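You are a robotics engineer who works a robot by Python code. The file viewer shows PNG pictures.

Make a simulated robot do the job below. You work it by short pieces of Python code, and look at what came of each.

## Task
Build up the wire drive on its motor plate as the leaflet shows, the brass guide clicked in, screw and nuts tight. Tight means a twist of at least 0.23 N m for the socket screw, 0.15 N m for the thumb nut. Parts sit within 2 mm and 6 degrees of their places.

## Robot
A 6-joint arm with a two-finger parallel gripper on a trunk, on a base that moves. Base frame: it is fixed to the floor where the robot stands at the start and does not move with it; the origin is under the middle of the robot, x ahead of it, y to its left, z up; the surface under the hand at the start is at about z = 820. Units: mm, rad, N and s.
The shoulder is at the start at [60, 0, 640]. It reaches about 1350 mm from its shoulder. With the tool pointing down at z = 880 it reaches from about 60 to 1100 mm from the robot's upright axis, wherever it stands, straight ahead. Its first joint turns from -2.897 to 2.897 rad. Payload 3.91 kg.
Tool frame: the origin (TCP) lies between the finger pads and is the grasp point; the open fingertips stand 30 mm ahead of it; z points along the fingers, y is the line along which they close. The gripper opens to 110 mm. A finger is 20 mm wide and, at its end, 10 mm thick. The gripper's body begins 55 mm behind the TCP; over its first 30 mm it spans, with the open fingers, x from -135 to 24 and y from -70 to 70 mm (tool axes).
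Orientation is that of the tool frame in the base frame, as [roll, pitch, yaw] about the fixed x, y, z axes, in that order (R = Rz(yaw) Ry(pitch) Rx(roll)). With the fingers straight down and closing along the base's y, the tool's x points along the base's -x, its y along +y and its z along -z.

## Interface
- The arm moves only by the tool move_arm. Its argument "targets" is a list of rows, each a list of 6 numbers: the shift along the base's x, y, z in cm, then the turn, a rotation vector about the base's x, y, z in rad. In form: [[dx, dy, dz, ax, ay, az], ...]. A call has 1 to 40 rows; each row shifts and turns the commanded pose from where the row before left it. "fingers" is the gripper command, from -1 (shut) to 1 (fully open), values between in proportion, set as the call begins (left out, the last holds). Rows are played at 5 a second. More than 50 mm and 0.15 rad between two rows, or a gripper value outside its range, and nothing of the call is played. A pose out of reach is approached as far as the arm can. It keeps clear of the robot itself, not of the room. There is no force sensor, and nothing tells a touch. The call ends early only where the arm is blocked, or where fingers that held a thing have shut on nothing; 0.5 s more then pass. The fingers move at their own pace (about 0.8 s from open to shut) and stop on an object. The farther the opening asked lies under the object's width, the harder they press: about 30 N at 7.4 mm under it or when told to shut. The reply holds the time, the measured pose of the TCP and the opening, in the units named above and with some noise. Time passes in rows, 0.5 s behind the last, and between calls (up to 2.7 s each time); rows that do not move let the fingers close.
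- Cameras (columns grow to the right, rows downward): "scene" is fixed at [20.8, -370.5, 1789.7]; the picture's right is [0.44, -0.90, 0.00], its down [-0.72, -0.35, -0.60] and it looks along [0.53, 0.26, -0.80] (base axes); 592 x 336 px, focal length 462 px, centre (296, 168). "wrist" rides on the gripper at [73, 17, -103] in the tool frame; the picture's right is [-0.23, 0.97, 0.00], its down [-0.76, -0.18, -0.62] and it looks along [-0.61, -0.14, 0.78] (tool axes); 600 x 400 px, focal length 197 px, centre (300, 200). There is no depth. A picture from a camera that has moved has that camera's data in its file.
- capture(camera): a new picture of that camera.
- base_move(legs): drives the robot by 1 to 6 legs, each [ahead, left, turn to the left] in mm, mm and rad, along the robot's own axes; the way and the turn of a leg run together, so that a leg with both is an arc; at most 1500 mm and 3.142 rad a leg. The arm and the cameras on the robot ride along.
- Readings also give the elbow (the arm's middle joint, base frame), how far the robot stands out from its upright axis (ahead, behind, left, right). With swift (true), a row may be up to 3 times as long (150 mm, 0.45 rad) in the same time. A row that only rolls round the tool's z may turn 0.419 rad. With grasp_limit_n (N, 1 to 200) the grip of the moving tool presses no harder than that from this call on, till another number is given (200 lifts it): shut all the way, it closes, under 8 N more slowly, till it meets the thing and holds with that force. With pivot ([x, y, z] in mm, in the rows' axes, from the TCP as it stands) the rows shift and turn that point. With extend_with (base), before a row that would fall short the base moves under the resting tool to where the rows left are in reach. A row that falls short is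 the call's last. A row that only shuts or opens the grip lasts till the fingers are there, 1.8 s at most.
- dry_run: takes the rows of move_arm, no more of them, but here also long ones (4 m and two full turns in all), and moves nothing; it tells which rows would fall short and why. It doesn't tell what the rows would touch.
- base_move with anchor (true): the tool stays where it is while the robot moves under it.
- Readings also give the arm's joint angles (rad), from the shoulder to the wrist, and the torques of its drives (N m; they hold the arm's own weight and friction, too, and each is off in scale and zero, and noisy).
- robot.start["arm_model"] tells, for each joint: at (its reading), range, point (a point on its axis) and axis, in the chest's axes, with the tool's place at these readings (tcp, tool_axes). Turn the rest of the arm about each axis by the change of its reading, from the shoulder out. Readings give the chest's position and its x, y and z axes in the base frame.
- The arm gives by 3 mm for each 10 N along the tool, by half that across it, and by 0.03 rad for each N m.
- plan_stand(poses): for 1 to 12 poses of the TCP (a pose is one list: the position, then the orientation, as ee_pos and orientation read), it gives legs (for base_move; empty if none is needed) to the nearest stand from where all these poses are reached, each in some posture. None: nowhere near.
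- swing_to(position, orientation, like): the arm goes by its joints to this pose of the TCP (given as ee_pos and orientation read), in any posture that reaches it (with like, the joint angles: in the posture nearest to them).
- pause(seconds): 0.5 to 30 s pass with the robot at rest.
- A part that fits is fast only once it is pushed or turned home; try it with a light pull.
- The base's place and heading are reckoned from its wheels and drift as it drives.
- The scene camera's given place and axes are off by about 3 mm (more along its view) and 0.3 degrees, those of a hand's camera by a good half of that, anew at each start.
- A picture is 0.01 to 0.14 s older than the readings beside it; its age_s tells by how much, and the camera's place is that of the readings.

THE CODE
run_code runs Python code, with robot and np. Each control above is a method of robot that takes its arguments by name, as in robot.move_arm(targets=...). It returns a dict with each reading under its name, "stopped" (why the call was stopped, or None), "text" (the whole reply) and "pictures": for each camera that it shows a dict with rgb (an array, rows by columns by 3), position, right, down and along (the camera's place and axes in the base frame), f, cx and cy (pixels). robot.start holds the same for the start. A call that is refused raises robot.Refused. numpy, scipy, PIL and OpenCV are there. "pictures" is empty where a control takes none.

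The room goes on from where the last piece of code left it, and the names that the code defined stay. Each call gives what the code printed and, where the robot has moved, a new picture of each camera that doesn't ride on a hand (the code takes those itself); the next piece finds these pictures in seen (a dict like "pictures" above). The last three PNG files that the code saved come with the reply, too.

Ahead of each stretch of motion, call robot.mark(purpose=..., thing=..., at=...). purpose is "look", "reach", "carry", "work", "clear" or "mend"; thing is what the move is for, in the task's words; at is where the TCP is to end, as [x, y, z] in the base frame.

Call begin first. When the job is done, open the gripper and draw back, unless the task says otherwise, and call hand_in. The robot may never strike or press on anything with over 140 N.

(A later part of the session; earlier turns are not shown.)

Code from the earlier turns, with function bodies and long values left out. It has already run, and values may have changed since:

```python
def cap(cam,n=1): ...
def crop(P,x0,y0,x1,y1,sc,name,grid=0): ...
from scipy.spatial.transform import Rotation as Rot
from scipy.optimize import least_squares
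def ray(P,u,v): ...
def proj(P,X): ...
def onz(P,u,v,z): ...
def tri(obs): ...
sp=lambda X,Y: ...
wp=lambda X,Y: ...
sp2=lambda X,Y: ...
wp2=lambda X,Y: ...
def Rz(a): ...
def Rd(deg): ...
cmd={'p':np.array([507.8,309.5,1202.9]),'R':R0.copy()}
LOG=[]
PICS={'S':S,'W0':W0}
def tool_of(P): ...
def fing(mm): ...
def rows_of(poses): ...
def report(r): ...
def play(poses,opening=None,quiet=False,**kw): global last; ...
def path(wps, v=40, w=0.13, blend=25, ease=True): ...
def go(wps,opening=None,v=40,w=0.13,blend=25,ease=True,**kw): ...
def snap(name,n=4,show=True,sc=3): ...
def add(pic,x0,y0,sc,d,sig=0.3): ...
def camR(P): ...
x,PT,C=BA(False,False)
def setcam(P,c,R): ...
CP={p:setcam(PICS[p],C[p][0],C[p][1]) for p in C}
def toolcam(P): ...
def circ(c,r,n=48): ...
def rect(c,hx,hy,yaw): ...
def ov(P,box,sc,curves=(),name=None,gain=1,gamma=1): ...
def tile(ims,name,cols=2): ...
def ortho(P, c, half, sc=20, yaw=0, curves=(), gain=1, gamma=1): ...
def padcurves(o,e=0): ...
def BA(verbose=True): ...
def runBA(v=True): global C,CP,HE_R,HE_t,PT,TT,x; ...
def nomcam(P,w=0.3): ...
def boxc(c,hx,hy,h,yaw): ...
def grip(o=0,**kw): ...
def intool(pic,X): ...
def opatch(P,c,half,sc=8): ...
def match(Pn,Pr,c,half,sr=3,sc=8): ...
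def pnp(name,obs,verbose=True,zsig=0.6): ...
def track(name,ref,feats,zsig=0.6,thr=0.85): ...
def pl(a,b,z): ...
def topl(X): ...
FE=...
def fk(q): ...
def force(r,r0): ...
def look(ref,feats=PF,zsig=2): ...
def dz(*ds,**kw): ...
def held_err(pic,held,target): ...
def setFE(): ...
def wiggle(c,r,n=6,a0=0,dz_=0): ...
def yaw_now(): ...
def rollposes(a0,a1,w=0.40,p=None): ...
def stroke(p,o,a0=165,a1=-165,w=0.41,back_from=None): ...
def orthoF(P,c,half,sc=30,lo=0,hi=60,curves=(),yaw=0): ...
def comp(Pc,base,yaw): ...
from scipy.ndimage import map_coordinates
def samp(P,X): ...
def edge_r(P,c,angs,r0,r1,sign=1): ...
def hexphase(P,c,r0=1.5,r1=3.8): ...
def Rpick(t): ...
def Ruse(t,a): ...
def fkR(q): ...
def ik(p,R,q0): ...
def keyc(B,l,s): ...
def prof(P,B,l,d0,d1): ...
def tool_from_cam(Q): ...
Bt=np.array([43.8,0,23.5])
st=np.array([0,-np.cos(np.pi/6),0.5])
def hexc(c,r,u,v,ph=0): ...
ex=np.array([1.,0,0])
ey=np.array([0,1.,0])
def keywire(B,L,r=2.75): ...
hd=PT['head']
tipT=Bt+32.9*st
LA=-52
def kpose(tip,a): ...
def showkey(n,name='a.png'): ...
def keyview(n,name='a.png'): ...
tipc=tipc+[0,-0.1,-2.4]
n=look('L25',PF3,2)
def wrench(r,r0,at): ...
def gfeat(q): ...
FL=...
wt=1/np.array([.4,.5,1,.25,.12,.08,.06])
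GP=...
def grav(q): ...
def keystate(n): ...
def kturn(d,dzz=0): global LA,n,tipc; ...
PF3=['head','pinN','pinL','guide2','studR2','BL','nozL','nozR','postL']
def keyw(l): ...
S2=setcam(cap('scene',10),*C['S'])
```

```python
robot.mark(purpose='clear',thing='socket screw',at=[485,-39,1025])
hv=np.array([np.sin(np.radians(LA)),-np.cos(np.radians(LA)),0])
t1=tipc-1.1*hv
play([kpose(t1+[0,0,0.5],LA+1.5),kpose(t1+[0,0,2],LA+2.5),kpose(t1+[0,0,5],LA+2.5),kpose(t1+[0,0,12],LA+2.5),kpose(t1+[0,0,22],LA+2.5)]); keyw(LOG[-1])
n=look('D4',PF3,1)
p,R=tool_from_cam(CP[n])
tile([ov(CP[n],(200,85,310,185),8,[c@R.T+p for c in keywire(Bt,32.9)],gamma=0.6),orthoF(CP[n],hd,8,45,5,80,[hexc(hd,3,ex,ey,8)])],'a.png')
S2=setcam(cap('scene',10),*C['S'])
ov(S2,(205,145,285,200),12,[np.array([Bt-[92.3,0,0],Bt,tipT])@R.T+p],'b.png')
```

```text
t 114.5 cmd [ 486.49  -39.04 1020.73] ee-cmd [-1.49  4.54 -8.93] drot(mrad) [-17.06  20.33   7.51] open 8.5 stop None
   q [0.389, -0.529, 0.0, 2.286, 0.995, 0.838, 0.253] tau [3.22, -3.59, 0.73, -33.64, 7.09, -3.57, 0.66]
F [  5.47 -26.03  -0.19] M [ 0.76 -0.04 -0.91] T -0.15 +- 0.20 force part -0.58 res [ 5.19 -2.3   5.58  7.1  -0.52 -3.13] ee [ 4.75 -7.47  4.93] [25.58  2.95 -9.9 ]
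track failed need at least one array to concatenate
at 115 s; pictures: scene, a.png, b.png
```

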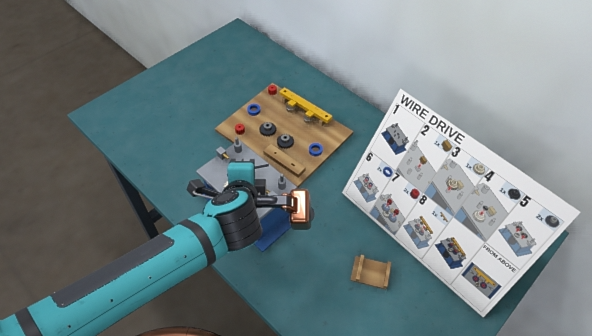

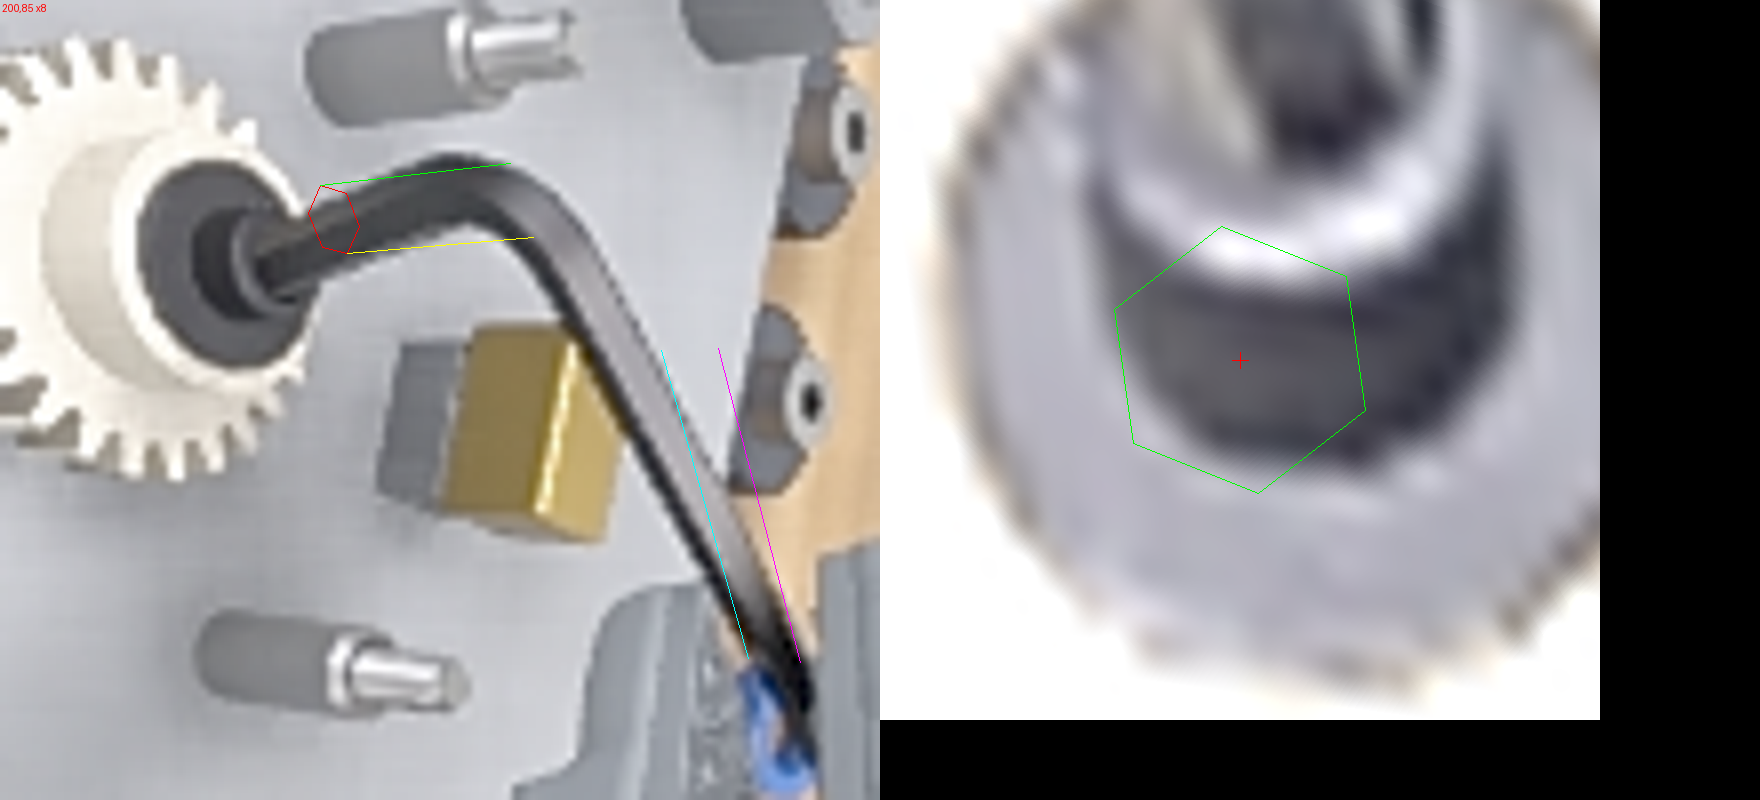

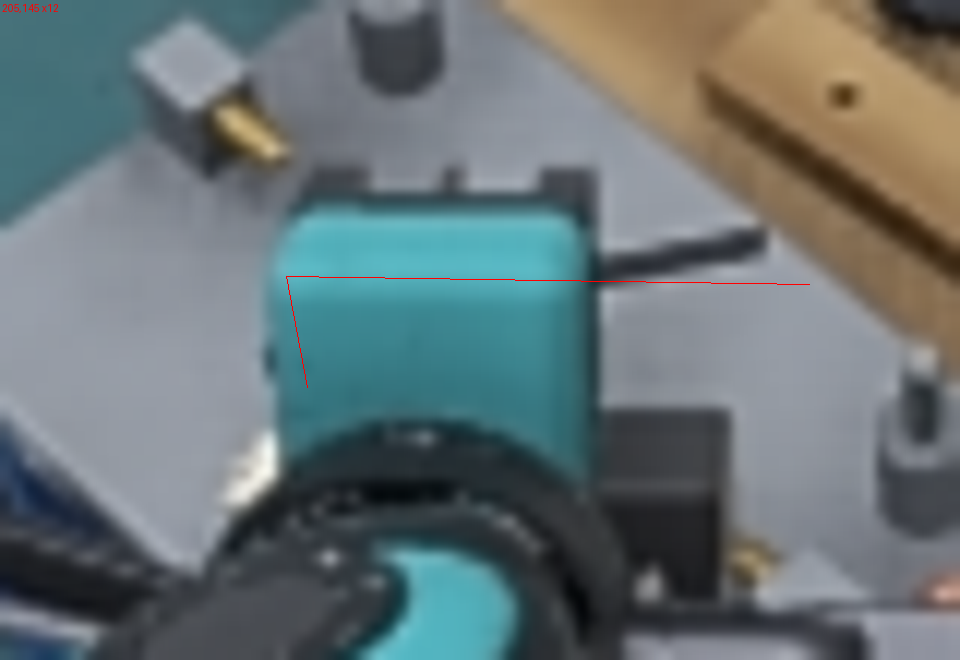

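```python
robot.mark(purpose='mend',thing='hex key',at=[486,-38,1001])
LA=LA+2.5; lv=np.array([np.cos(np.radians(LA)),np.sin(np.radians(LA)),0])
tipc=t1+[0,0,6]-1.5*lv
play([kpose(t1+[0,0,17]-lv,LA),kpose(t1+[0,0,12]-2*lv,LA),kpose(t1+[0,0,8.5]-2*lv,LA),kpose(tipc,LA)]); keyw(LOG[-1]); print(wrench(last,None,cmd['R']@tipT))
def keyview2(n):
    p,R=tool_from_cam(CP[n]); S2=setcam(cap('scene',6),*C['S'])
    tile([ov(CP[n],(205,90,310,185),8,[c@R.T+p for c in keywire(Bt,32.9)],gamma=0.55),ov(S2,(220,155,280,195),12,[np.array([Bt-[92.3,0,0],Bt,tipT])@R.T+p])],'a.png')
n=look('L29',PF3,2); keystate(n); keyview2(n)
```

```text
t 115.6 cmd [ 485.86  -37.68 1004.73] ee-cmd [-0.06 -1.22  0.17] drot(mrad) [-16.48  -2.4   -5.44] open 5.2 stop None
   q [0.394, -0.532, 0.0, 2.306, 1.033, 0.815, 0.211] tau [-3.75, 1.47, 0.46, -16.75, 2.6, 1.86, 0.84]
F [-11.01  -2.48  -4.41] M [ 0.09 -0.11 -0.89] T 0.13 +- 0.21 force part -0.22 res [ 0.9  -0.05  0.62  0.99  0.1  -0.24] ee [-1.09 -0.14 -0.57] [  4.65 -12.7  -11.13]
[  0.83 -10.56   0.71  -0.79   0.14  -0.08]
L32 seen-cmd [ -0.91  -3.12   1.98 -15.59  -0.35  -5.54] res [-0.   0.2  0.4  0.  -0.3 -2.3 -0.7  3.3  0.7 -0.3 -0.2 -0.6  0.8  0.6 -0.7  0.5]
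   head:0.95 pinN:0.98 pinL:0.97 guide2:0.89 studR2:0.93 BL:0.00 nozL:0.98 nozR:0.90 postL:0.93
>> LA -65.5 lag z mrad -5.5 tool dp [-2.46  0.66 -2.83] tip err [-0.96  1.51 -2.96] wrench [  0.83 -10.56   0.71  -0.79   0.14  -0.08] tau-g [-4.57 -1.09 -0.26  1.67  1.63  2.44  0.88]
at 116 s; pictures: scene, a.png
```

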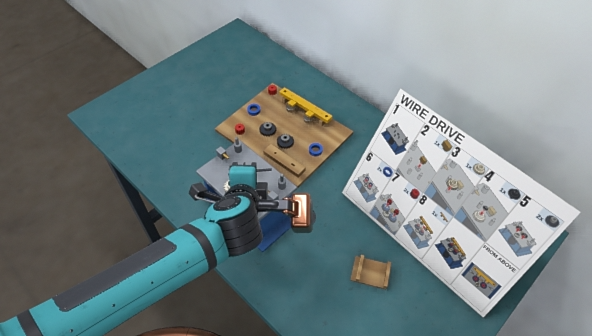

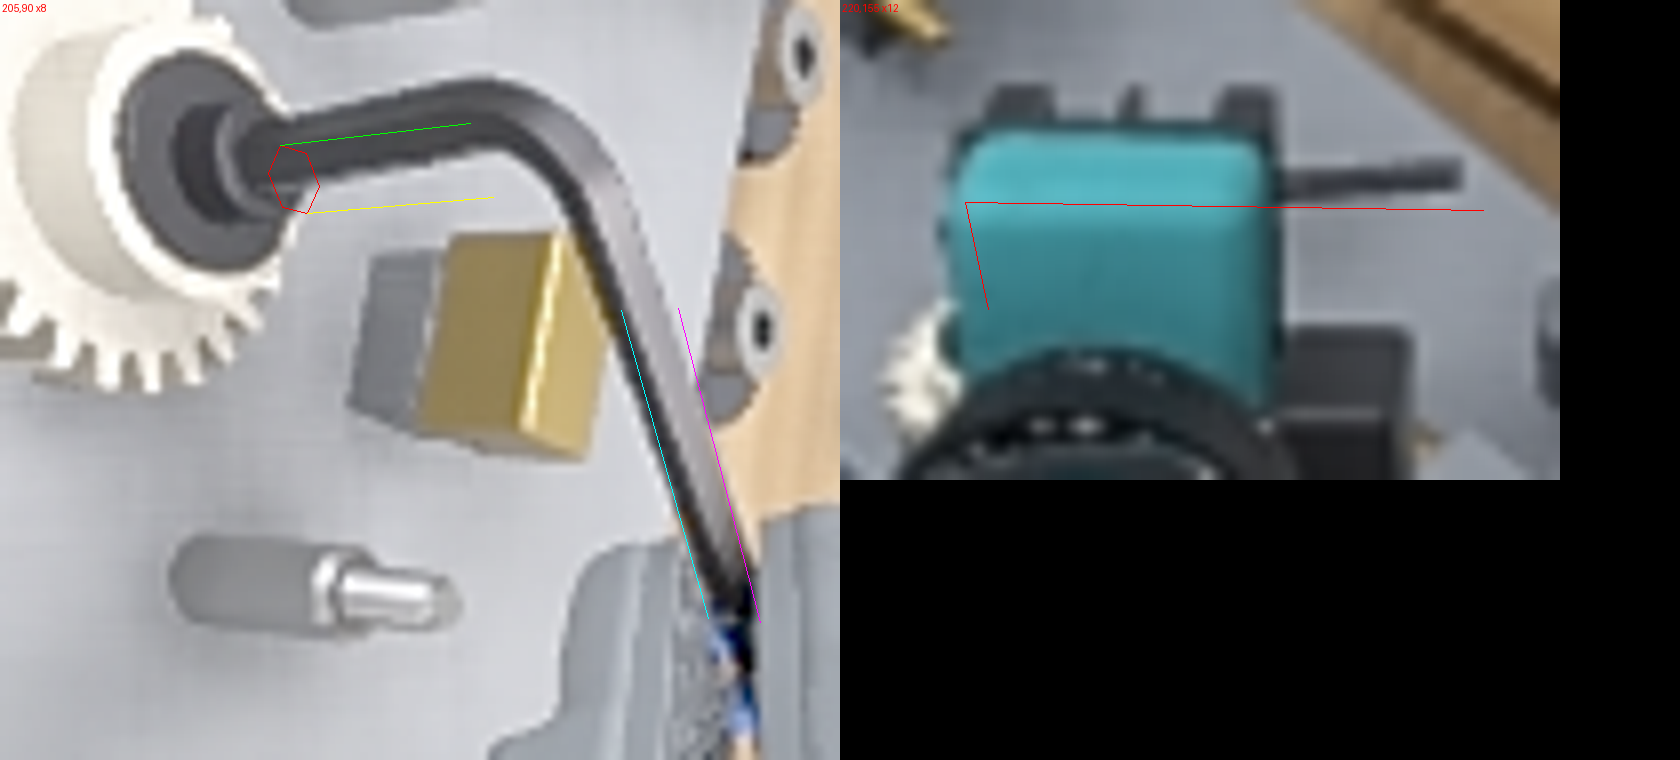

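```python
t0=tipc.copy(); tipc=t0+4.8*lv+[0,0,-4.6]
play([kpose(t0+(tipc-t0)*t,LA) for t in(0.35,0.7,1)]); keyw(LOG[-1])
n=look('L29',PF3,2); keystate(n); keyview2(n)
```

```text
t 116.7 cmd [ 487.85  -42.04 1000.13] ee-cmd [-1.15  0.54  0.77] drot(mrad) [-3.81  1.13 -4.41] open 4.4 stop None
   q [0.407, -0.524, 0.0, 2.309, 1.049, 0.826, 0.197] tau [-2.3, 2.35, 0.46, -17.29, 1.66, 0.56, 0.22]
F [-5.67 -1.61 -4.76] M [ 0.03  0.09 -0.26] T -0.01 +- 0.20 force part -0.22 res [-0.11 -0.3   0.3   0.22 -0.16 -0.01] ee [ 0.97  0.25 -1.1 ] [ 2.61 -5.31 -0.39]
L33 seen-cmd [-1.64 -1.03  2.54 -4.07  1.46 -3.16] res [ 0.3 -0.5  0.1 -0.1 -0.2 -1.3 -0.9  3.4  0.5  0.1 -0.1 -0.5  0.8  0.6 -0.7  0.3]
   head:0.98 pinN:0.98 pinL:0.98 guide2:0.90 studR2:0.95 BL:0.00 nozL:0.98 nozR:0.91 postL:0.94
>> LA -65.5 lag z mrad -3.2 tool dp [-0.26  1.24 -2.93] tip err [-2.02  3.27  0.54] wrench [-1.8  -7.58  1.21  0.04 -0.01  0.1 ] tau-g [-3.12  0.03 -0.26  1.07  0.66  1.09  0.26]
at 117 s; pictures: scene, a.png
```

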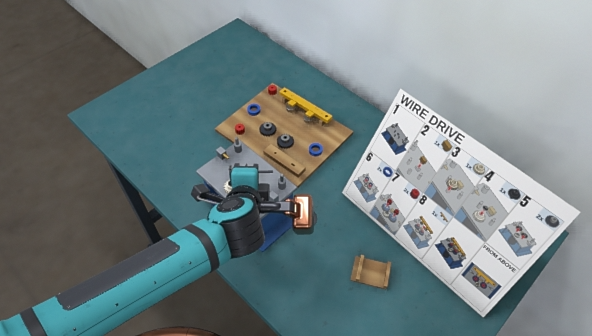

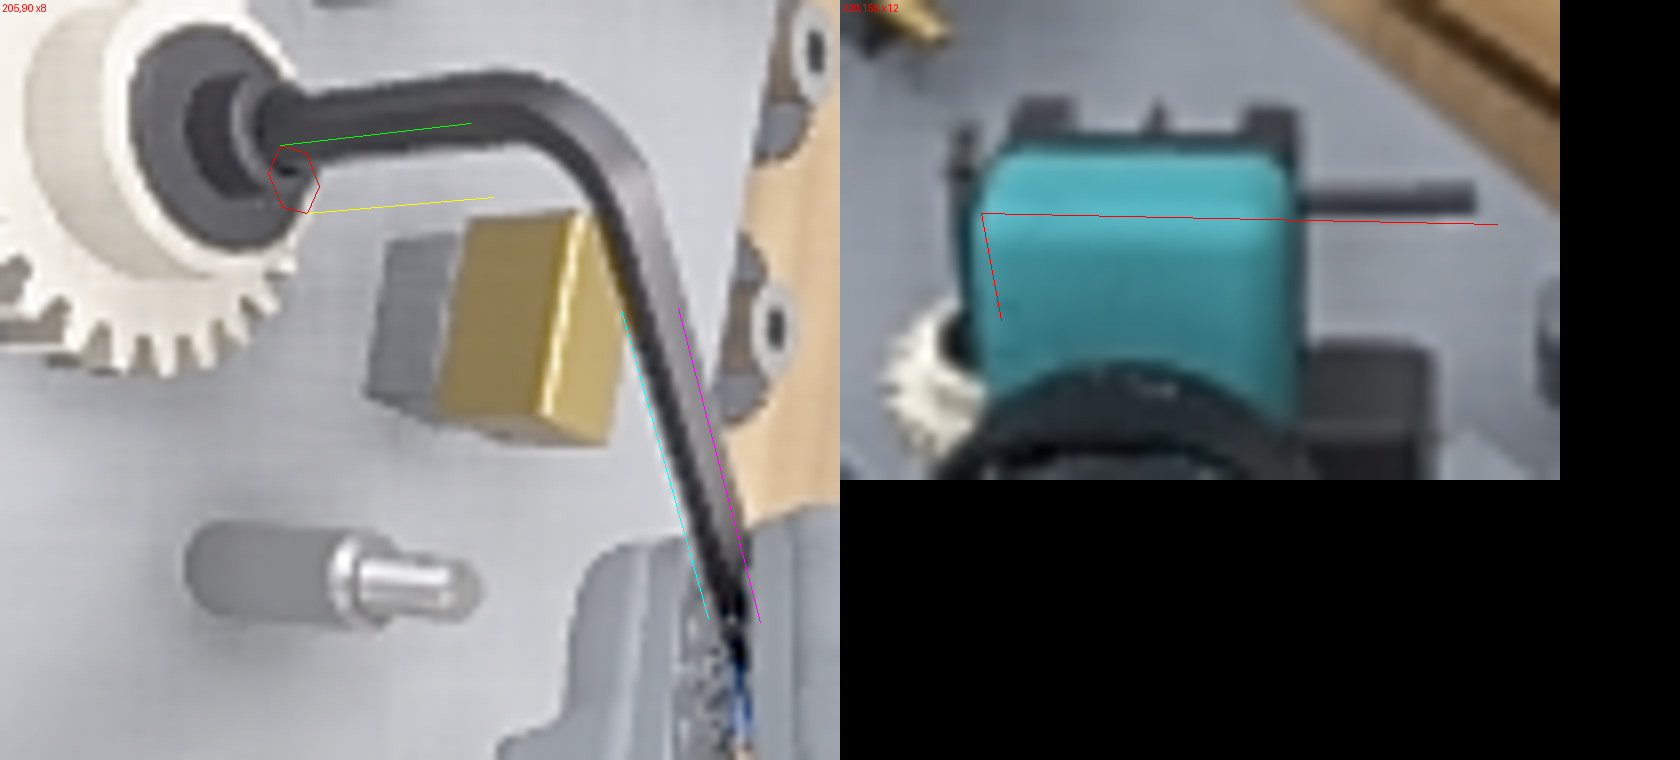

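```python
robot.mark(purpose='work',thing='socket screw',at=[485,-43,998])
hv=np.array([np.sin(np.radians(LA)),-np.cos(np.radians(LA)),0])
t0=tipc.copy(); tipc=t0+1.0*lv+1.6*hv+[0,0,-1.2]; a0=LA; LA=-68
play([kpose(t0+(tipc-t0)*t,a0+(LA-a0)*t*t) for t in(0.5,0.8,1)]); keyw(LOG[-1])
n=look('L30',PF3,2); keystate(n); keyview2(n)
```

```text
t 117.6 cmd [484.71 -43.56 998.93] ee-cmd [-1.61  0.76  1.77] drot(mrad) [-4.12 -3.16 -3.77] open 4.2 stop None
   q [0.396, -0.539, 0.0, 2.32, 1.037, 0.78, 0.237] tau [-0.54, 3.7, 0.5, -16.22, 0.61, 0.75, -0.02]
F [-3.62  2.53 -1.02] M [-0.08 -0.34 -0.  ] T -0.27 +- 0.21 force part 0.02 res [ 0.58  0.94 -0.82 -0.47  0.57  0.16] ee [ 1.3   0.93 -1.93] [-1.39 -5.76 -2.45]
L34 seen-cmd [-1.21 -0.27  2.59 -3.2  -2.99 -4.2 ] res [-0.4 -0.9  0.2 -0.2  0.5  2.  -0.4  0.5  0.2 -0.5  0.1 -0.2]
   head:0.98 pinN:0.96 pinL:0.93 guide2:0.85 studR2:0.93 BL:0.00 nozL:0.98 nozR:0.61 postL:0.93
>> LA -68 lag z mrad -4.2 tool dp [ 0.21  1.64 -2.35] tip err [-1.66  4.05  1.63] wrench [ 0.87 -1.65  2.1  -0.28 -0.46 -0.65] tau-g [-1.36  0.9  -0.22  2.22 -0.31  1.35  0.02]
at 118 s; pictures: scene, a.png
```

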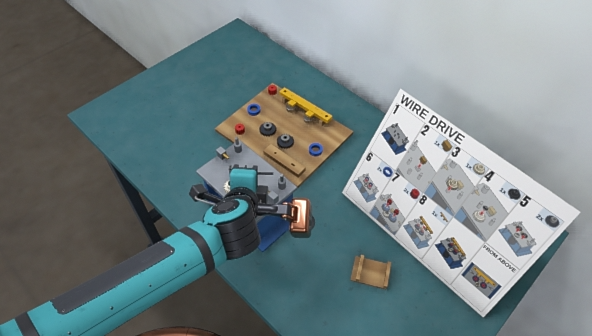

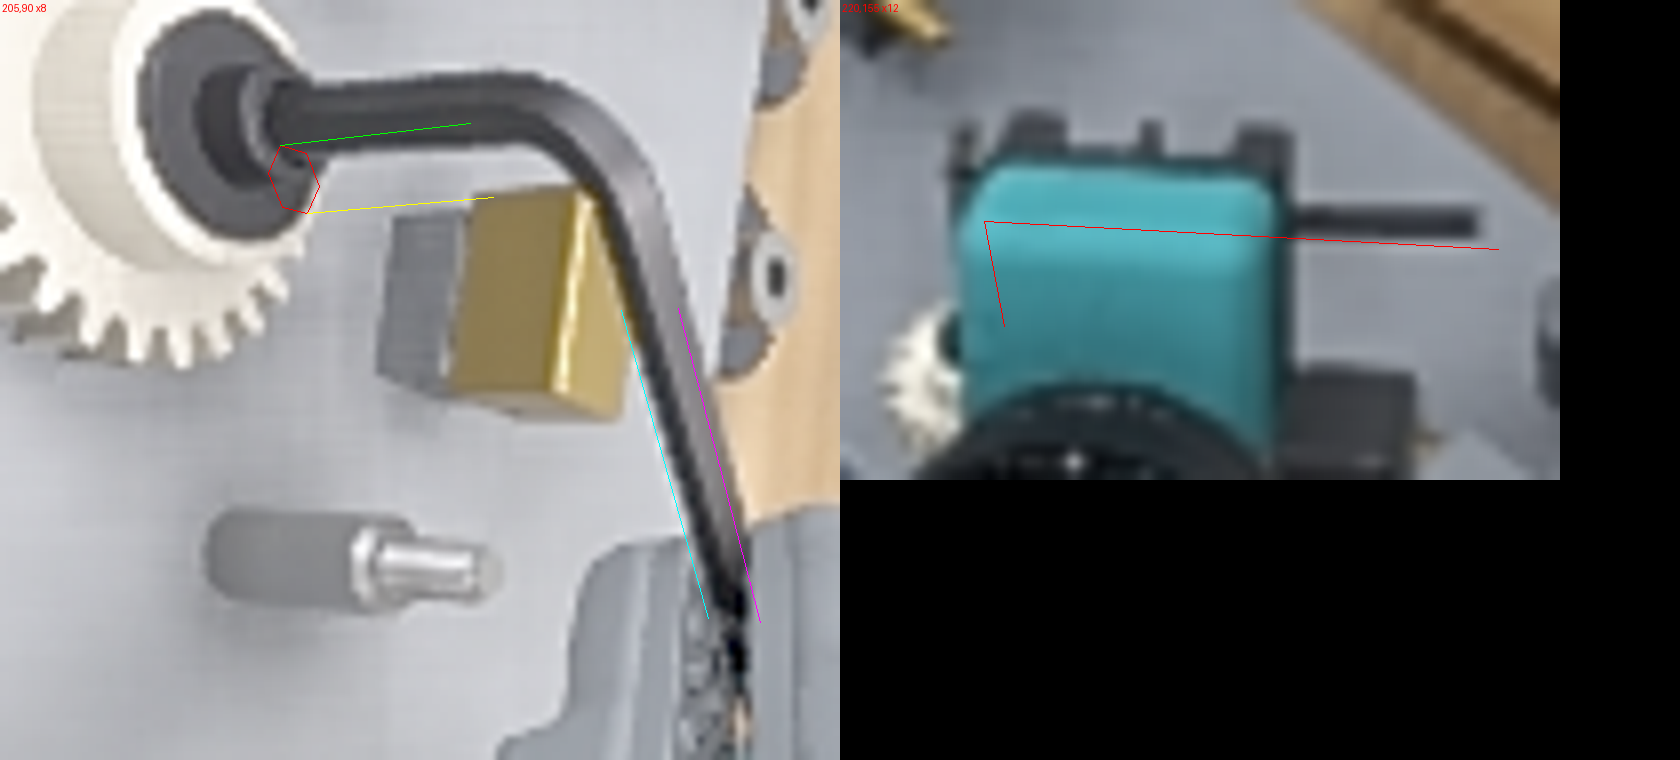

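```python
tipT0=tipT.copy(); d_=TT[n][1].T@(held_err(n,tipT,hd)-[0,0,3]); print(d_)
tipT=tipT0+d_; tipc=cmd['p']+cmd['R']@tipT
def kturn(d,sh_=(0,0,0),ref=None):
    global LA,n,tipc
    k=max(2,int(np.ceil(abs(d)/1.5))); play([kpose(tipc+np.array(sh_)*(i+1)/k,LA-d*(i+1)/k) for i in range(k)],quiet=True); LA-=d; tipc=tipc+sh_
    keyw(LOG[-1]); n=look(ref or n,PF3,2); keystate(n); print('open',last['opening'])
PF3=['head','pinN','guide2','studR2','nozL','nozR','postL','studL2']; FE['studL2']=(PT['studL']-[0,0,12],7)
kturn(3,0.4*lv); keyview2(n)
```

```text
[ 4.38 -1.19  0.64]
F [-1.94  1.41  1.19] M [ 0.04 -0.31 -0.09] T -0.14 +- 0.21 force part 0.08 res [ 1.34  0.47  0.12  0.8   0.44 -0.43] ee [ 0.46  1.49 -0.96] [-8.4   2.62 -2.65]
L35 seen-cmd [-0.18 -0.03  1.83  1.04 -5.24  3.25] res [ 0.3  0.8 -0.3  0.1  0.1 -0.2  0.1  0.1 -0.1 -0.7  0.1 -0.2]
   head:0.98 pinN:0.97 guide2:0.00 studR2:0.95 nozL:0.97 nozR:0.72 postL:0.97 studL2:0.95
>> LA -71 lag z mrad 3.2 tool dp [ 0.03  1.5  -1.07] tip err [-0.91 -0.09  3.52] wrench [ 2.72  1.56  1.01 -0.75  0.32 -0.67] tau-g [-0.03 -0.23 -0.4   1.07  0.14  0.84  0.07]
open 4.5
at 118 s; pictures: scene, a.png
```

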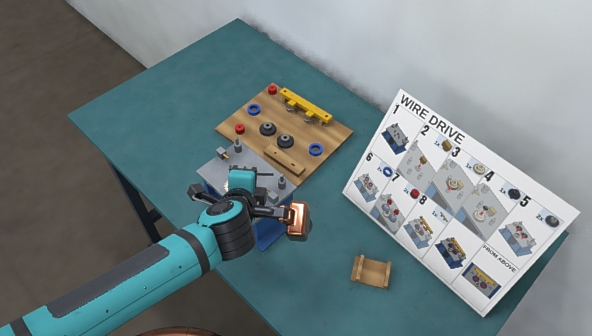

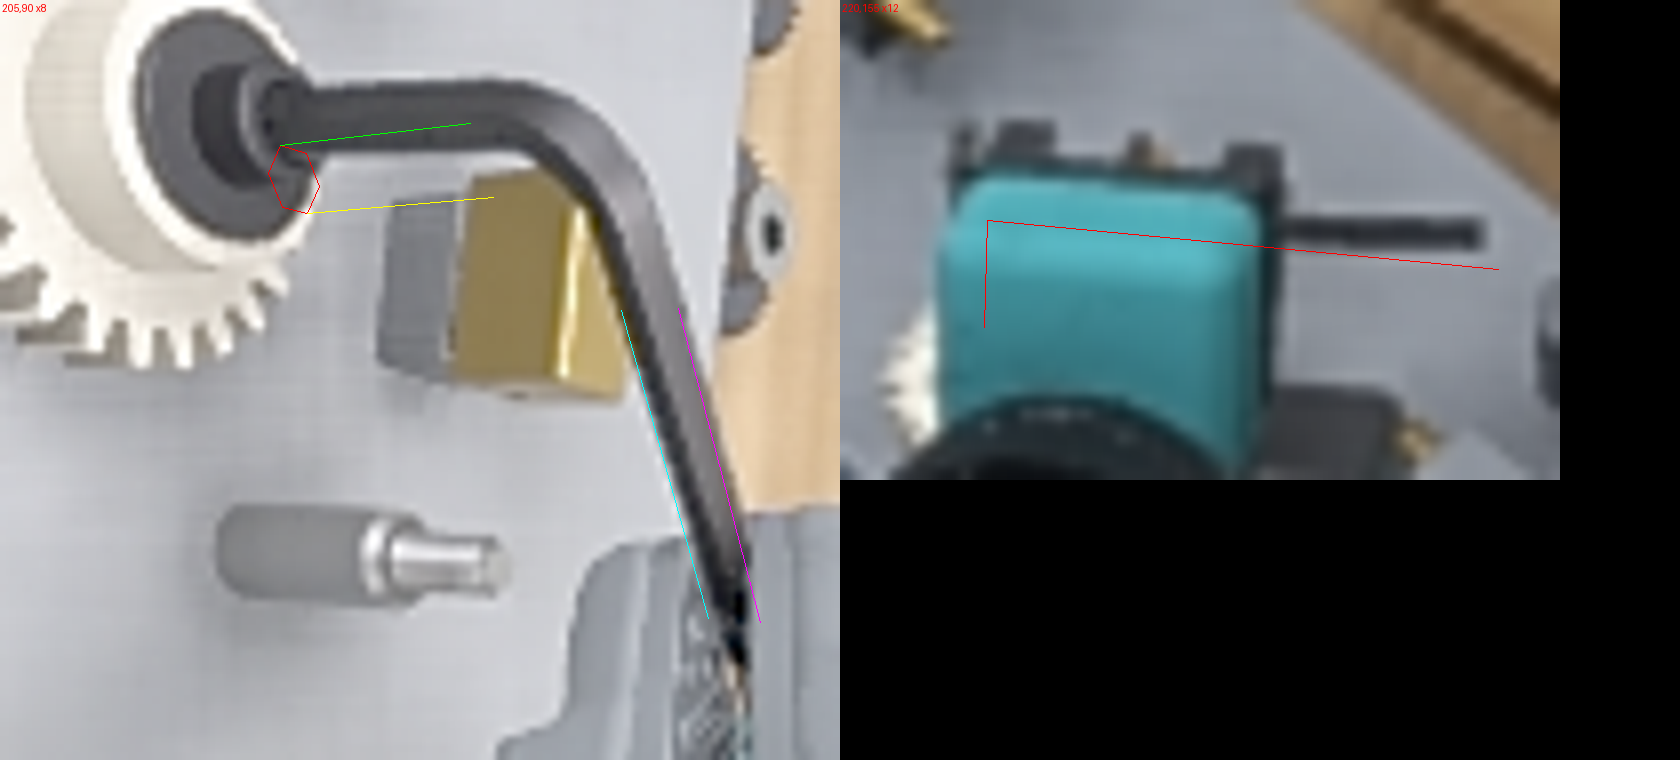

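```python
hv=np.array([np.sin(np.radians(LA)),-np.cos(np.radians(LA)),0])
kturn(2,1.0*hv); keyview2(n)
```

```text
F [-3.35  3.9   4.62] M [-0.01 -0.1  -0.32] T 0.33 +- 0.22 force part 0.26 res [ 0.32  0.21 -0.14  0.01  0.17  0.06] ee [1.66 1.25 1.23] [-5.39 -5.16 -3.96]
L36 seen-cmd [ 1.04  0.3   1.32 -5.61 -5.89 -2.88] res [ -0.5   0.2  -0.5   0.3   1.8 -16.7   0.2   0.6  -0.3   1.5   0.2  -0.    0.1  -0.6]
   head:0.99 pinN:0.98 guide2:0.85 studR2:0.96 nozL:0.98 nozR:0.77 postL:0.95 studL2:0.95
>> LA -73 lag z mrad -2.9 tool dp [-0.01  1.68  0.28] tip err [-1.54  0.24  4.37] wrench [ 6.62 -0.77  0.98 -0.41  0.07  0.22] tau-g [-0.16 -1.58  0.28  2.09 -0.1   1.13  0.33]
open 4.3
at 119 s; pictures: scene, a.png
```

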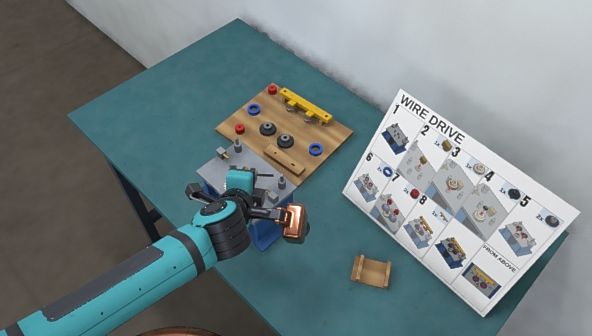

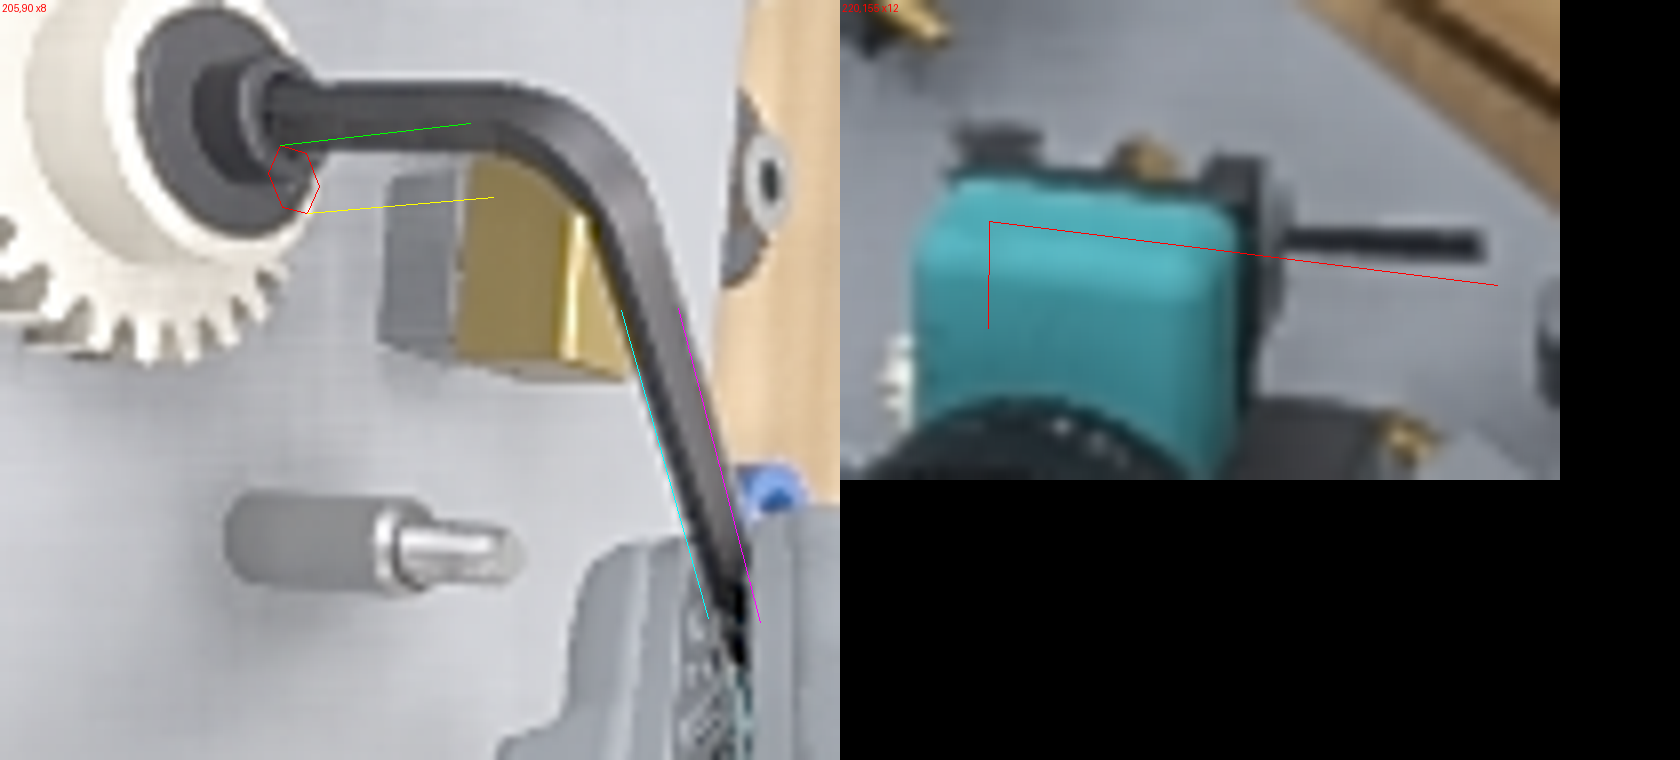

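```python
Pn=nomcam(PICS[n],0.8)
names=['studR','studL','postL','guide2','BL_no','BL_fo','BL_fi','BR_no','gear1','nut2','nut1','pNR','pNL']
ov(Pn,(90,0,350,260),5,[PT[k] for k in names]+[circ(hd,5)],'a.png',gamma=0.8)
S2=setcam(cap('scene',10),*C['S']); ov(S2,(250,165,280,185),24,[],'b.png')
print({k:((proj(Pn,PT[k])-[90,0])*5).round() for k in names})
```

```text
{'studR': array([900., 795.]), 'studL': array([937., 334.]), 'postL': array([1206.,  231.]), 'guide2': array([961., 614.]), 'BL_no': array([967., -89.]), 'BL_fo': array([1023.,  -10.]), 'BL_fi': array([1009.,  121.]), 'BR_no': array([ 864., 1176.]), 'gear1': array([1077.,  373.]), 'nut2': array([1219.,  255.]), 'nut1': array([994., 106.]), 'pNR': array([ 417., 1239.]), 'pNL': array([ 434., -522.])}
at 119 s; pictures: a.png, b.png
```

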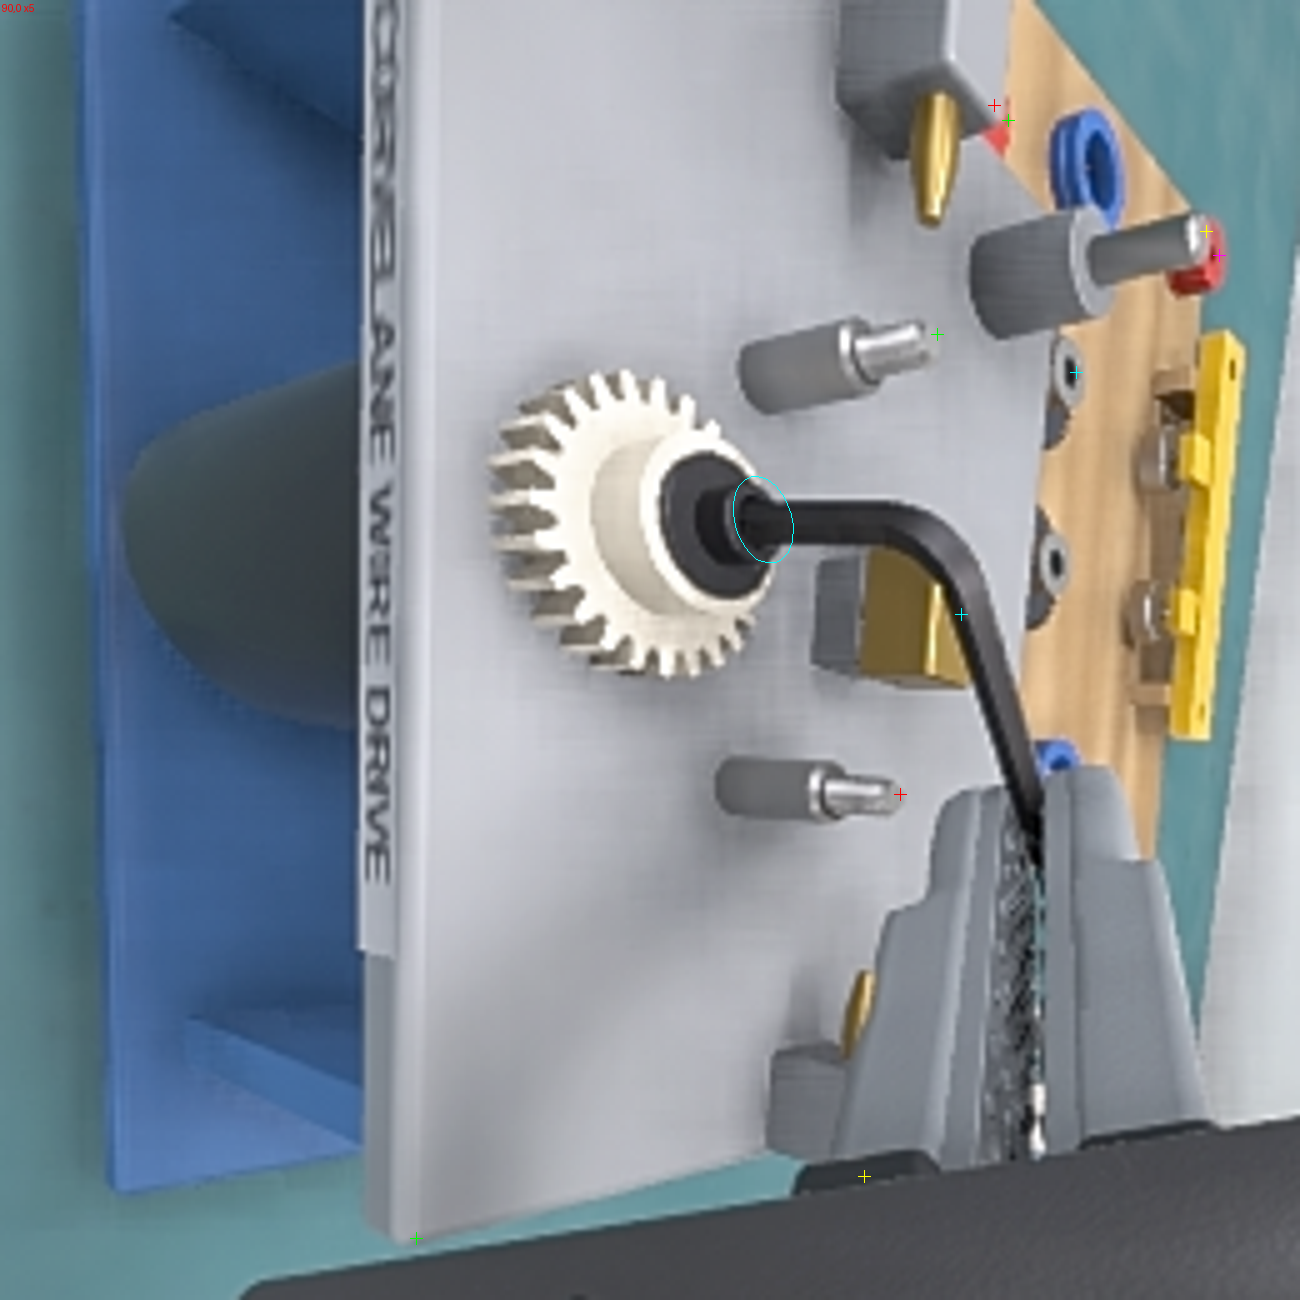

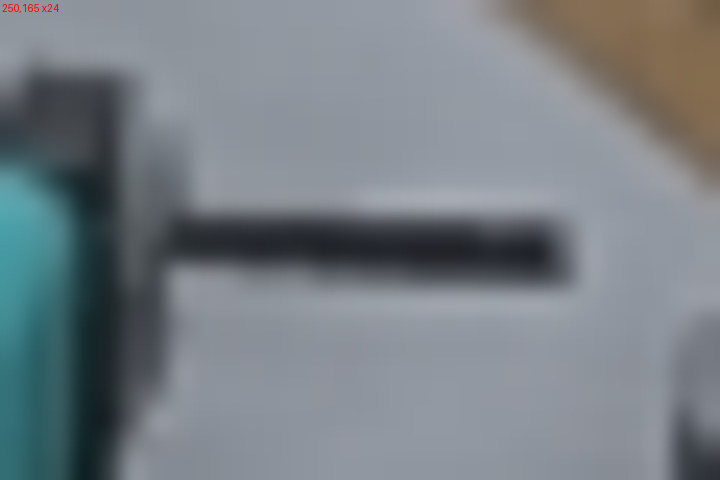

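```python
PT['head']=hd
def mobs(x0,y0,sc,d,s=0.35): return [(PT[k],np.array([x0+X/sc,y0+Y/sc]),s) for k,(X,Y) in d.items()]
pnp(n,mobs(90,0,5,{'studR':(893,797),'studL':(927,340),'postL':(1201,235),'gear1':(1071,373),'gear2':(1056,564),'nut2':(1214,255),'yelL':(1233,370),'yelR':(1200,712),'head':(754,523)}),zsig=2)
print(held_err(n,tipT,hd))
def keypose(k):
    Rk=Rot.from_euler('xzy',[k[3],k[4],k[2]],degrees=True).as_matrix(); g=np.array([0,k[5],k[1]]); B=g+Rk@[k[0],0,0]
    return B,Rk@(-ex),Rk@st
def centre(P,A,dirv,half=5):
    uv=proj(P,A); t=proj(P,A+dirv)-uv; t/=np.linalg.norm(t); nn=np.array([-t[1],t[0]]); s=np.arange(-half*1.6,half*1.6,0.05)
    v=np.mean([map_coordinates(P['flt'].mean(2),((uv+a*t+s[:,None]*nn)-0.5).T[::-1],order=3) for a in(-1,0,1)],0); g=np.gradient(v); m=len(s)//2
    return uv+nn*(s[g[:m].argmin()]+s[m+g[m:].argmax()])/2,s[m+g[m:].argmax()]-s[g[:m].argmin()]
def linedist(P,A,d,uv):
    a=proj(P,A); t=proj(P,A+10*d)-a; t/=np.linalg.norm(t); return (np.array(uv)-a)@[-t[1],t[0]]
def fitkey(n,k0,scene_pts,insock,ds=(10,13,16,19,22),dl=(16,20,24,28)):
    Pt=toolcam(PICS[n]); p,R=TT[n]; k=np.array(k0,float)
    for it in range(3):
        B,l,s=keypose(k); cs=[centre(Pt,B+d*s,s) for d in ds]; cl=[centre(Pt,B+d*l,l) for d in dl]
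        def f(k):
            B,l,s=keypose(k); r=[linedist(Pt,B,s,c[0])/.25 for c in cs]+[linedist(Pt,B,l,c[0])/.25 for c in cl]
            if scene_pts:
                r+=list((proj(S2,p+R@(B+92.3*l))-scene_pts[0])/.4)+[linedist(S2,p+R@B,R@l,scene_pts[1])/.3]
            if insock:
                Bw,sw=p+R@B,R@s; X=Bw+sw*(hd[2]-1-Bw[2])/sw[2]; r+=list((X-hd)[:2]/.35)+[((Bw+32.9*sw)[2]-hd[2]+3)/1]
            return np.r_[r,k[3]/2,k[4]/.7,k[5]/.15]
        r=least_squares(f,k,loss='soft_l1'); k=r.x
    B,l,s=keypose(k); print('k',k,'res',r.fun.round(1),'w',np.round([c[1] for c in cs+cl],1)); lw,sw=R@l,R@s
    print('lever az',np.degrees(np.arctan2(lw[1],lw[0])),'elev',np.degrees(np.arcsin(lw[2])),'short leg',sw,'tip-hd',p+R@(B+32.9*s)-hd)
    return k
kk=fitkey(n,[48,24,5,0,0,0],[(250+564/24,165+251/24),(250+200/24,165+241/24)],True)
B,l,s=keypose(kk); ov(toolcam(PICS[n]),(215,85,310,185),9,[np.array([B+92*l,B,B+32.9*s])],'a.png',gamma=0.55)
```

```text
L36 seen-cmd [ 0.7   0.28  1.1  -5.15 -6.44 -2.59] res [-0.6  0.3  0.9 -1.2 -1.7 -0.2 -0.1 -0.1  0.5 -0.2 -0.1  0.1  0.1 -0.2  1.3  0.7  0.6  0.7]
[-1.21  0.25  4.56]
k [47.09 30.98 10.29 -0.09 -0.34 -0.  ] res [-0.1 -0.2 -0.1  0.2  0.2  0.  -0.1 -0.1  0.2  1.7  0.5  0.2 -0.1  0.6  0.1 -0.  -0.5 -0. ] w [8.9 9.  8.9 8.9 8.9 8.5 8.  7.9 7.5]
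lever az -64.02579805492027 elev -4.397562569266835 short leg [-0.02  0.07 -1.  ] tip-hd [-0.08  0.35 -2.89]
at 119 s; pictures: a.png
```

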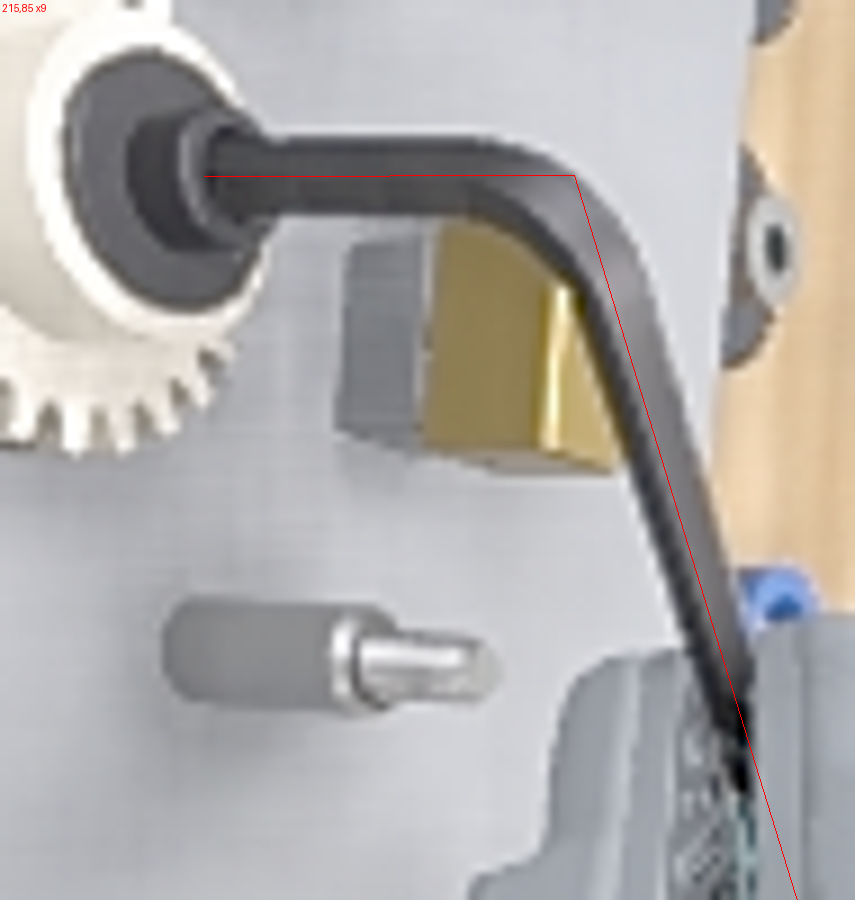

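```python
fitkey('D4',[43.8,23.5,0,0,0,0],[(205+925/14,145+195/14),(205+440/14,145+280/14)],False,ds=(10,13,16))
fitkey('L26',[43.8,23.5,0,0,0,0],None,True)
fitkey('L30',[43.8,23.5,3,0,0,0],[(210+878/14,150+333/14),(210+660/14,150+331/14)],True)
fitkey('L34',[47,26,5,0,0,0],[(220+(1478-840)/12,155+223/12),(220+(1310-840)/12,155+220/12)],True)
fitkey('L35',[47,26,5,0,0,0],[(220+(1484-840)/12,155+235/12),(220+(1310-840)/12,155+230/12)],True)
fitkey('L36',kk,None,True)
tile([ov(toolcam(PICS[k]),(278,138,312,182),15,padcurves(4.2,0.6),gamma=0.55) for k in('L26','L34','L36')],'a.png',3)
```

```text
k [43.67 23.7  -1.18 -0.05 -0.08 -0.  ] res [-0.4 -0.   0.3  6.4 -8.7  6.9 -2.6  0.7 -0.7 -0.8 -0.  -0.1 -0. ] w [ 9.8  9.2  9.6  3.3 11.   3.5  7.9]
lever az -51.001322716290424 elev 0.5062191175713272 short leg [ 0.   -0.01 -1.  ] tip-hd [-0.08  0.86 21.37]
k [43.62 24.58  2.17 -0.06 -0.17 -0.02] res [ 0.4 -0.1 -0.4  0.2 -0.2  6.  -3.1 -2.4  6.2  0.2 -0.5  0.2 -0.  -0.2 -0.1] w [9.7 9.2 9.7 9.6 8.9 3.2 7.7 7.6 3.2]
lever az -50.42561547617059 elev -1.0862739265101693 short leg [-0.01  0.02 -1.  ] tip-hd [ 0.05 -0.15 -2.81]
k [43.27 25.9   4.55  1.74 -0.42  0.04] res [-0.  -0.2  0.4  0.4 -0.6  0.2 -0.3  0.  -0.3  1.9  0.3 -0.1 -0.   0.6 -0.   0.9 -0.6  0.3] w [9.4 9.  9.1 9.1 8.8 8.1 7.8 7.8 7.6]
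lever az -63.959550858968264 elev -1.4852830233255663 short leg [-0.04  0.01 -1.  ] tip-hd [-0.08  0.22 -3.04]
k [46.83 30.2   6.56  2.01  0.23  0.05] res [-0.4 -0.1  0.6 -0.2  0.2 -0.  -0.2 -0.3 -0.   1.9 -0.1 -0.   0.1  0.6  1.   1.   0.3  0.3] w [9.8 9.8 9.7 9.  9.  8.1 7.9 7.6 7.6]
lever az -62.66125155389816 elev -3.2364670569808425 short leg [-0.05  0.04 -1.  ] tip-hd [-0.02  0.24 -2.04]
k [46.95 30.27  8.68  0.55 -0.22 -0.  ] res [-0.3 -0.3  0.2  0.2  0.3 -0.1  0.1 -0.2  0.   1.1 -0.  -0.   0.   0.8  0.9  0.3 -0.3 -0. ] w [9.1 9.  9.  9.1 9.  8.4 7.8 7.9 7.4]
lever az -63.14652666510512 elev -4.054159657419249 short leg [-0.03  0.06 -1.  ] tip-hd [-0.03  0.36 -2.09]
k [47.03 30.6   9.88 -0.11 -0.21 -0.02] res [-0.1 -0.2  0.   0.2  0.3  0.2 -0.1 -0.1  0.1  0.   0.5  0.2 -0.1 -0.3 -0.1] w [8.9 9.  9.  8.9 8.9 8.5 8.  7.9 7.4]
lever az -64.453968439836 elev -4.3111201894975855 short leg [-0.02  0.07 -1.  ] tip-hd [-0.04  0.31 -2.79]
at 119 s; pictures: a.png
```

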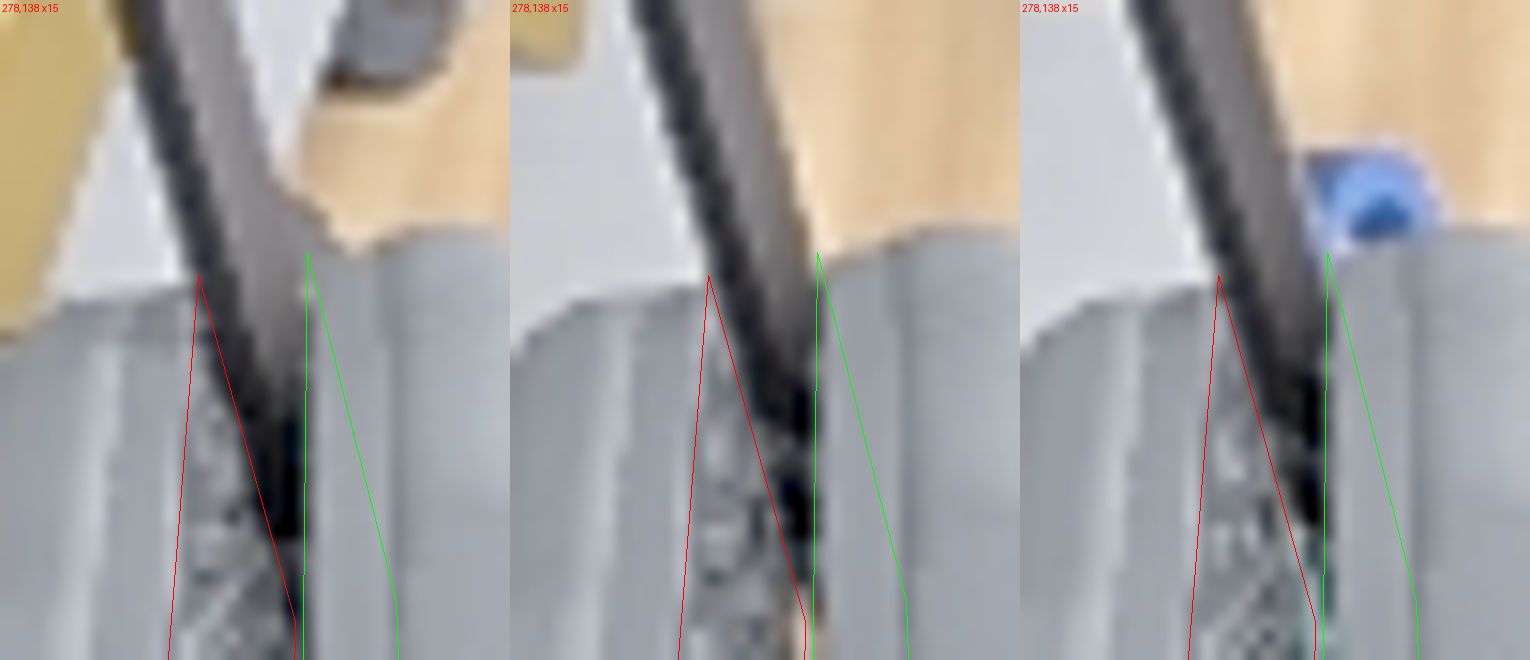

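```python
robot.mark(purpose='mend',thing='hex key',at=[480,-22,996])
hv=np.array([np.sin(np.radians(LA)),-np.cos(np.radians(LA)),0]); lv=np.array([np.cos(np.radians(LA)),np.sin(np.radians(LA)),0])
kturn(-3,-2.0*hv+0.5*lv,ref='L36')
play([(cmd['p']+cmd['R']@[0,2,0],cmd['R'])],opening=14)
PF3=['head','pinN','studR2','nozL','nozR','postL','studL2']
n=look('L36',PF3,1); S2=setcam(cap('scene',10),*C['S'])
B,l,s=keypose(kk); p,R=TT['L36']; kw=[np.array([B+92.3*l,B,B+32.9*s])@R.T+p]
tile([ov(CP[n],(205,85,310,190),8,kw,gamma=0.55),ov(S2,(245,160,285,190),20,kw)],'a.png')
```

```text
F [-0.26  0.43  1.3 ] M [ 0.08 -0.1  -0.02] T -0.02 +- 0.21 force part 0.06 res [ 0.84 -0.07  0.55  0.95  0.08 -0.48] ee [ 1.01 -0.83 -0.77] [ 4.61 -5.57  2.08]
L37 seen-cmd [-1.93 -0.47  0.77 -1.52  2.31 -7.79] res [ 0.3 -0.7 -0.2 -0.3 -0.6  6.7  0.1 -0.5  0.2 -0.6 -0.2  0.2  0.4  0.2]
   head:0.98 pinN:0.98 guide2:0.91 studR2:0.93 nozL:0.98 nozR:0.82 postL:0.96 studL2:0.94
>> LA -70 lag z mrad -7.8 tool dp [ 0.22 -0.32 -2.09] tip err [-0.5   0.72  4.75] wrench [ 2.17  1.83  0.39 -0.47  0.53 -0.27] tau-g [ 0.49 -0.59 -0.15  0.22  0.16  0.16 -0.01]
open 4.3
t 120.4 cmd [ 485.1   -43.74 1000.66] ee-cmd [-0.6   1.34 -0.56] drot(mrad) [ 6.89  7.4  -1.84] open 14.2 stop None
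   q [0.386, -0.543, 0.0, 2.321, 1.016, 0.756, 0.284] tau [1.01, 3.87, 0.82, -18.33, 0.98, -0.35, -0.05]
L38 seen-cmd [-1.29 -0.3   0.3   4.77  6.09  0.32] res [ 0.  -0.7 -0.   0.5 -0.2 -0.   0.2 -1.4  0.1  0.9  0.   0.7]
   head:0.98 pinN:0.97 studR2:0.92 nozL:0.98 nozR:0.00 postL:0.94 studL2:0.95
at 120 s; pictures: scene, a.png
```

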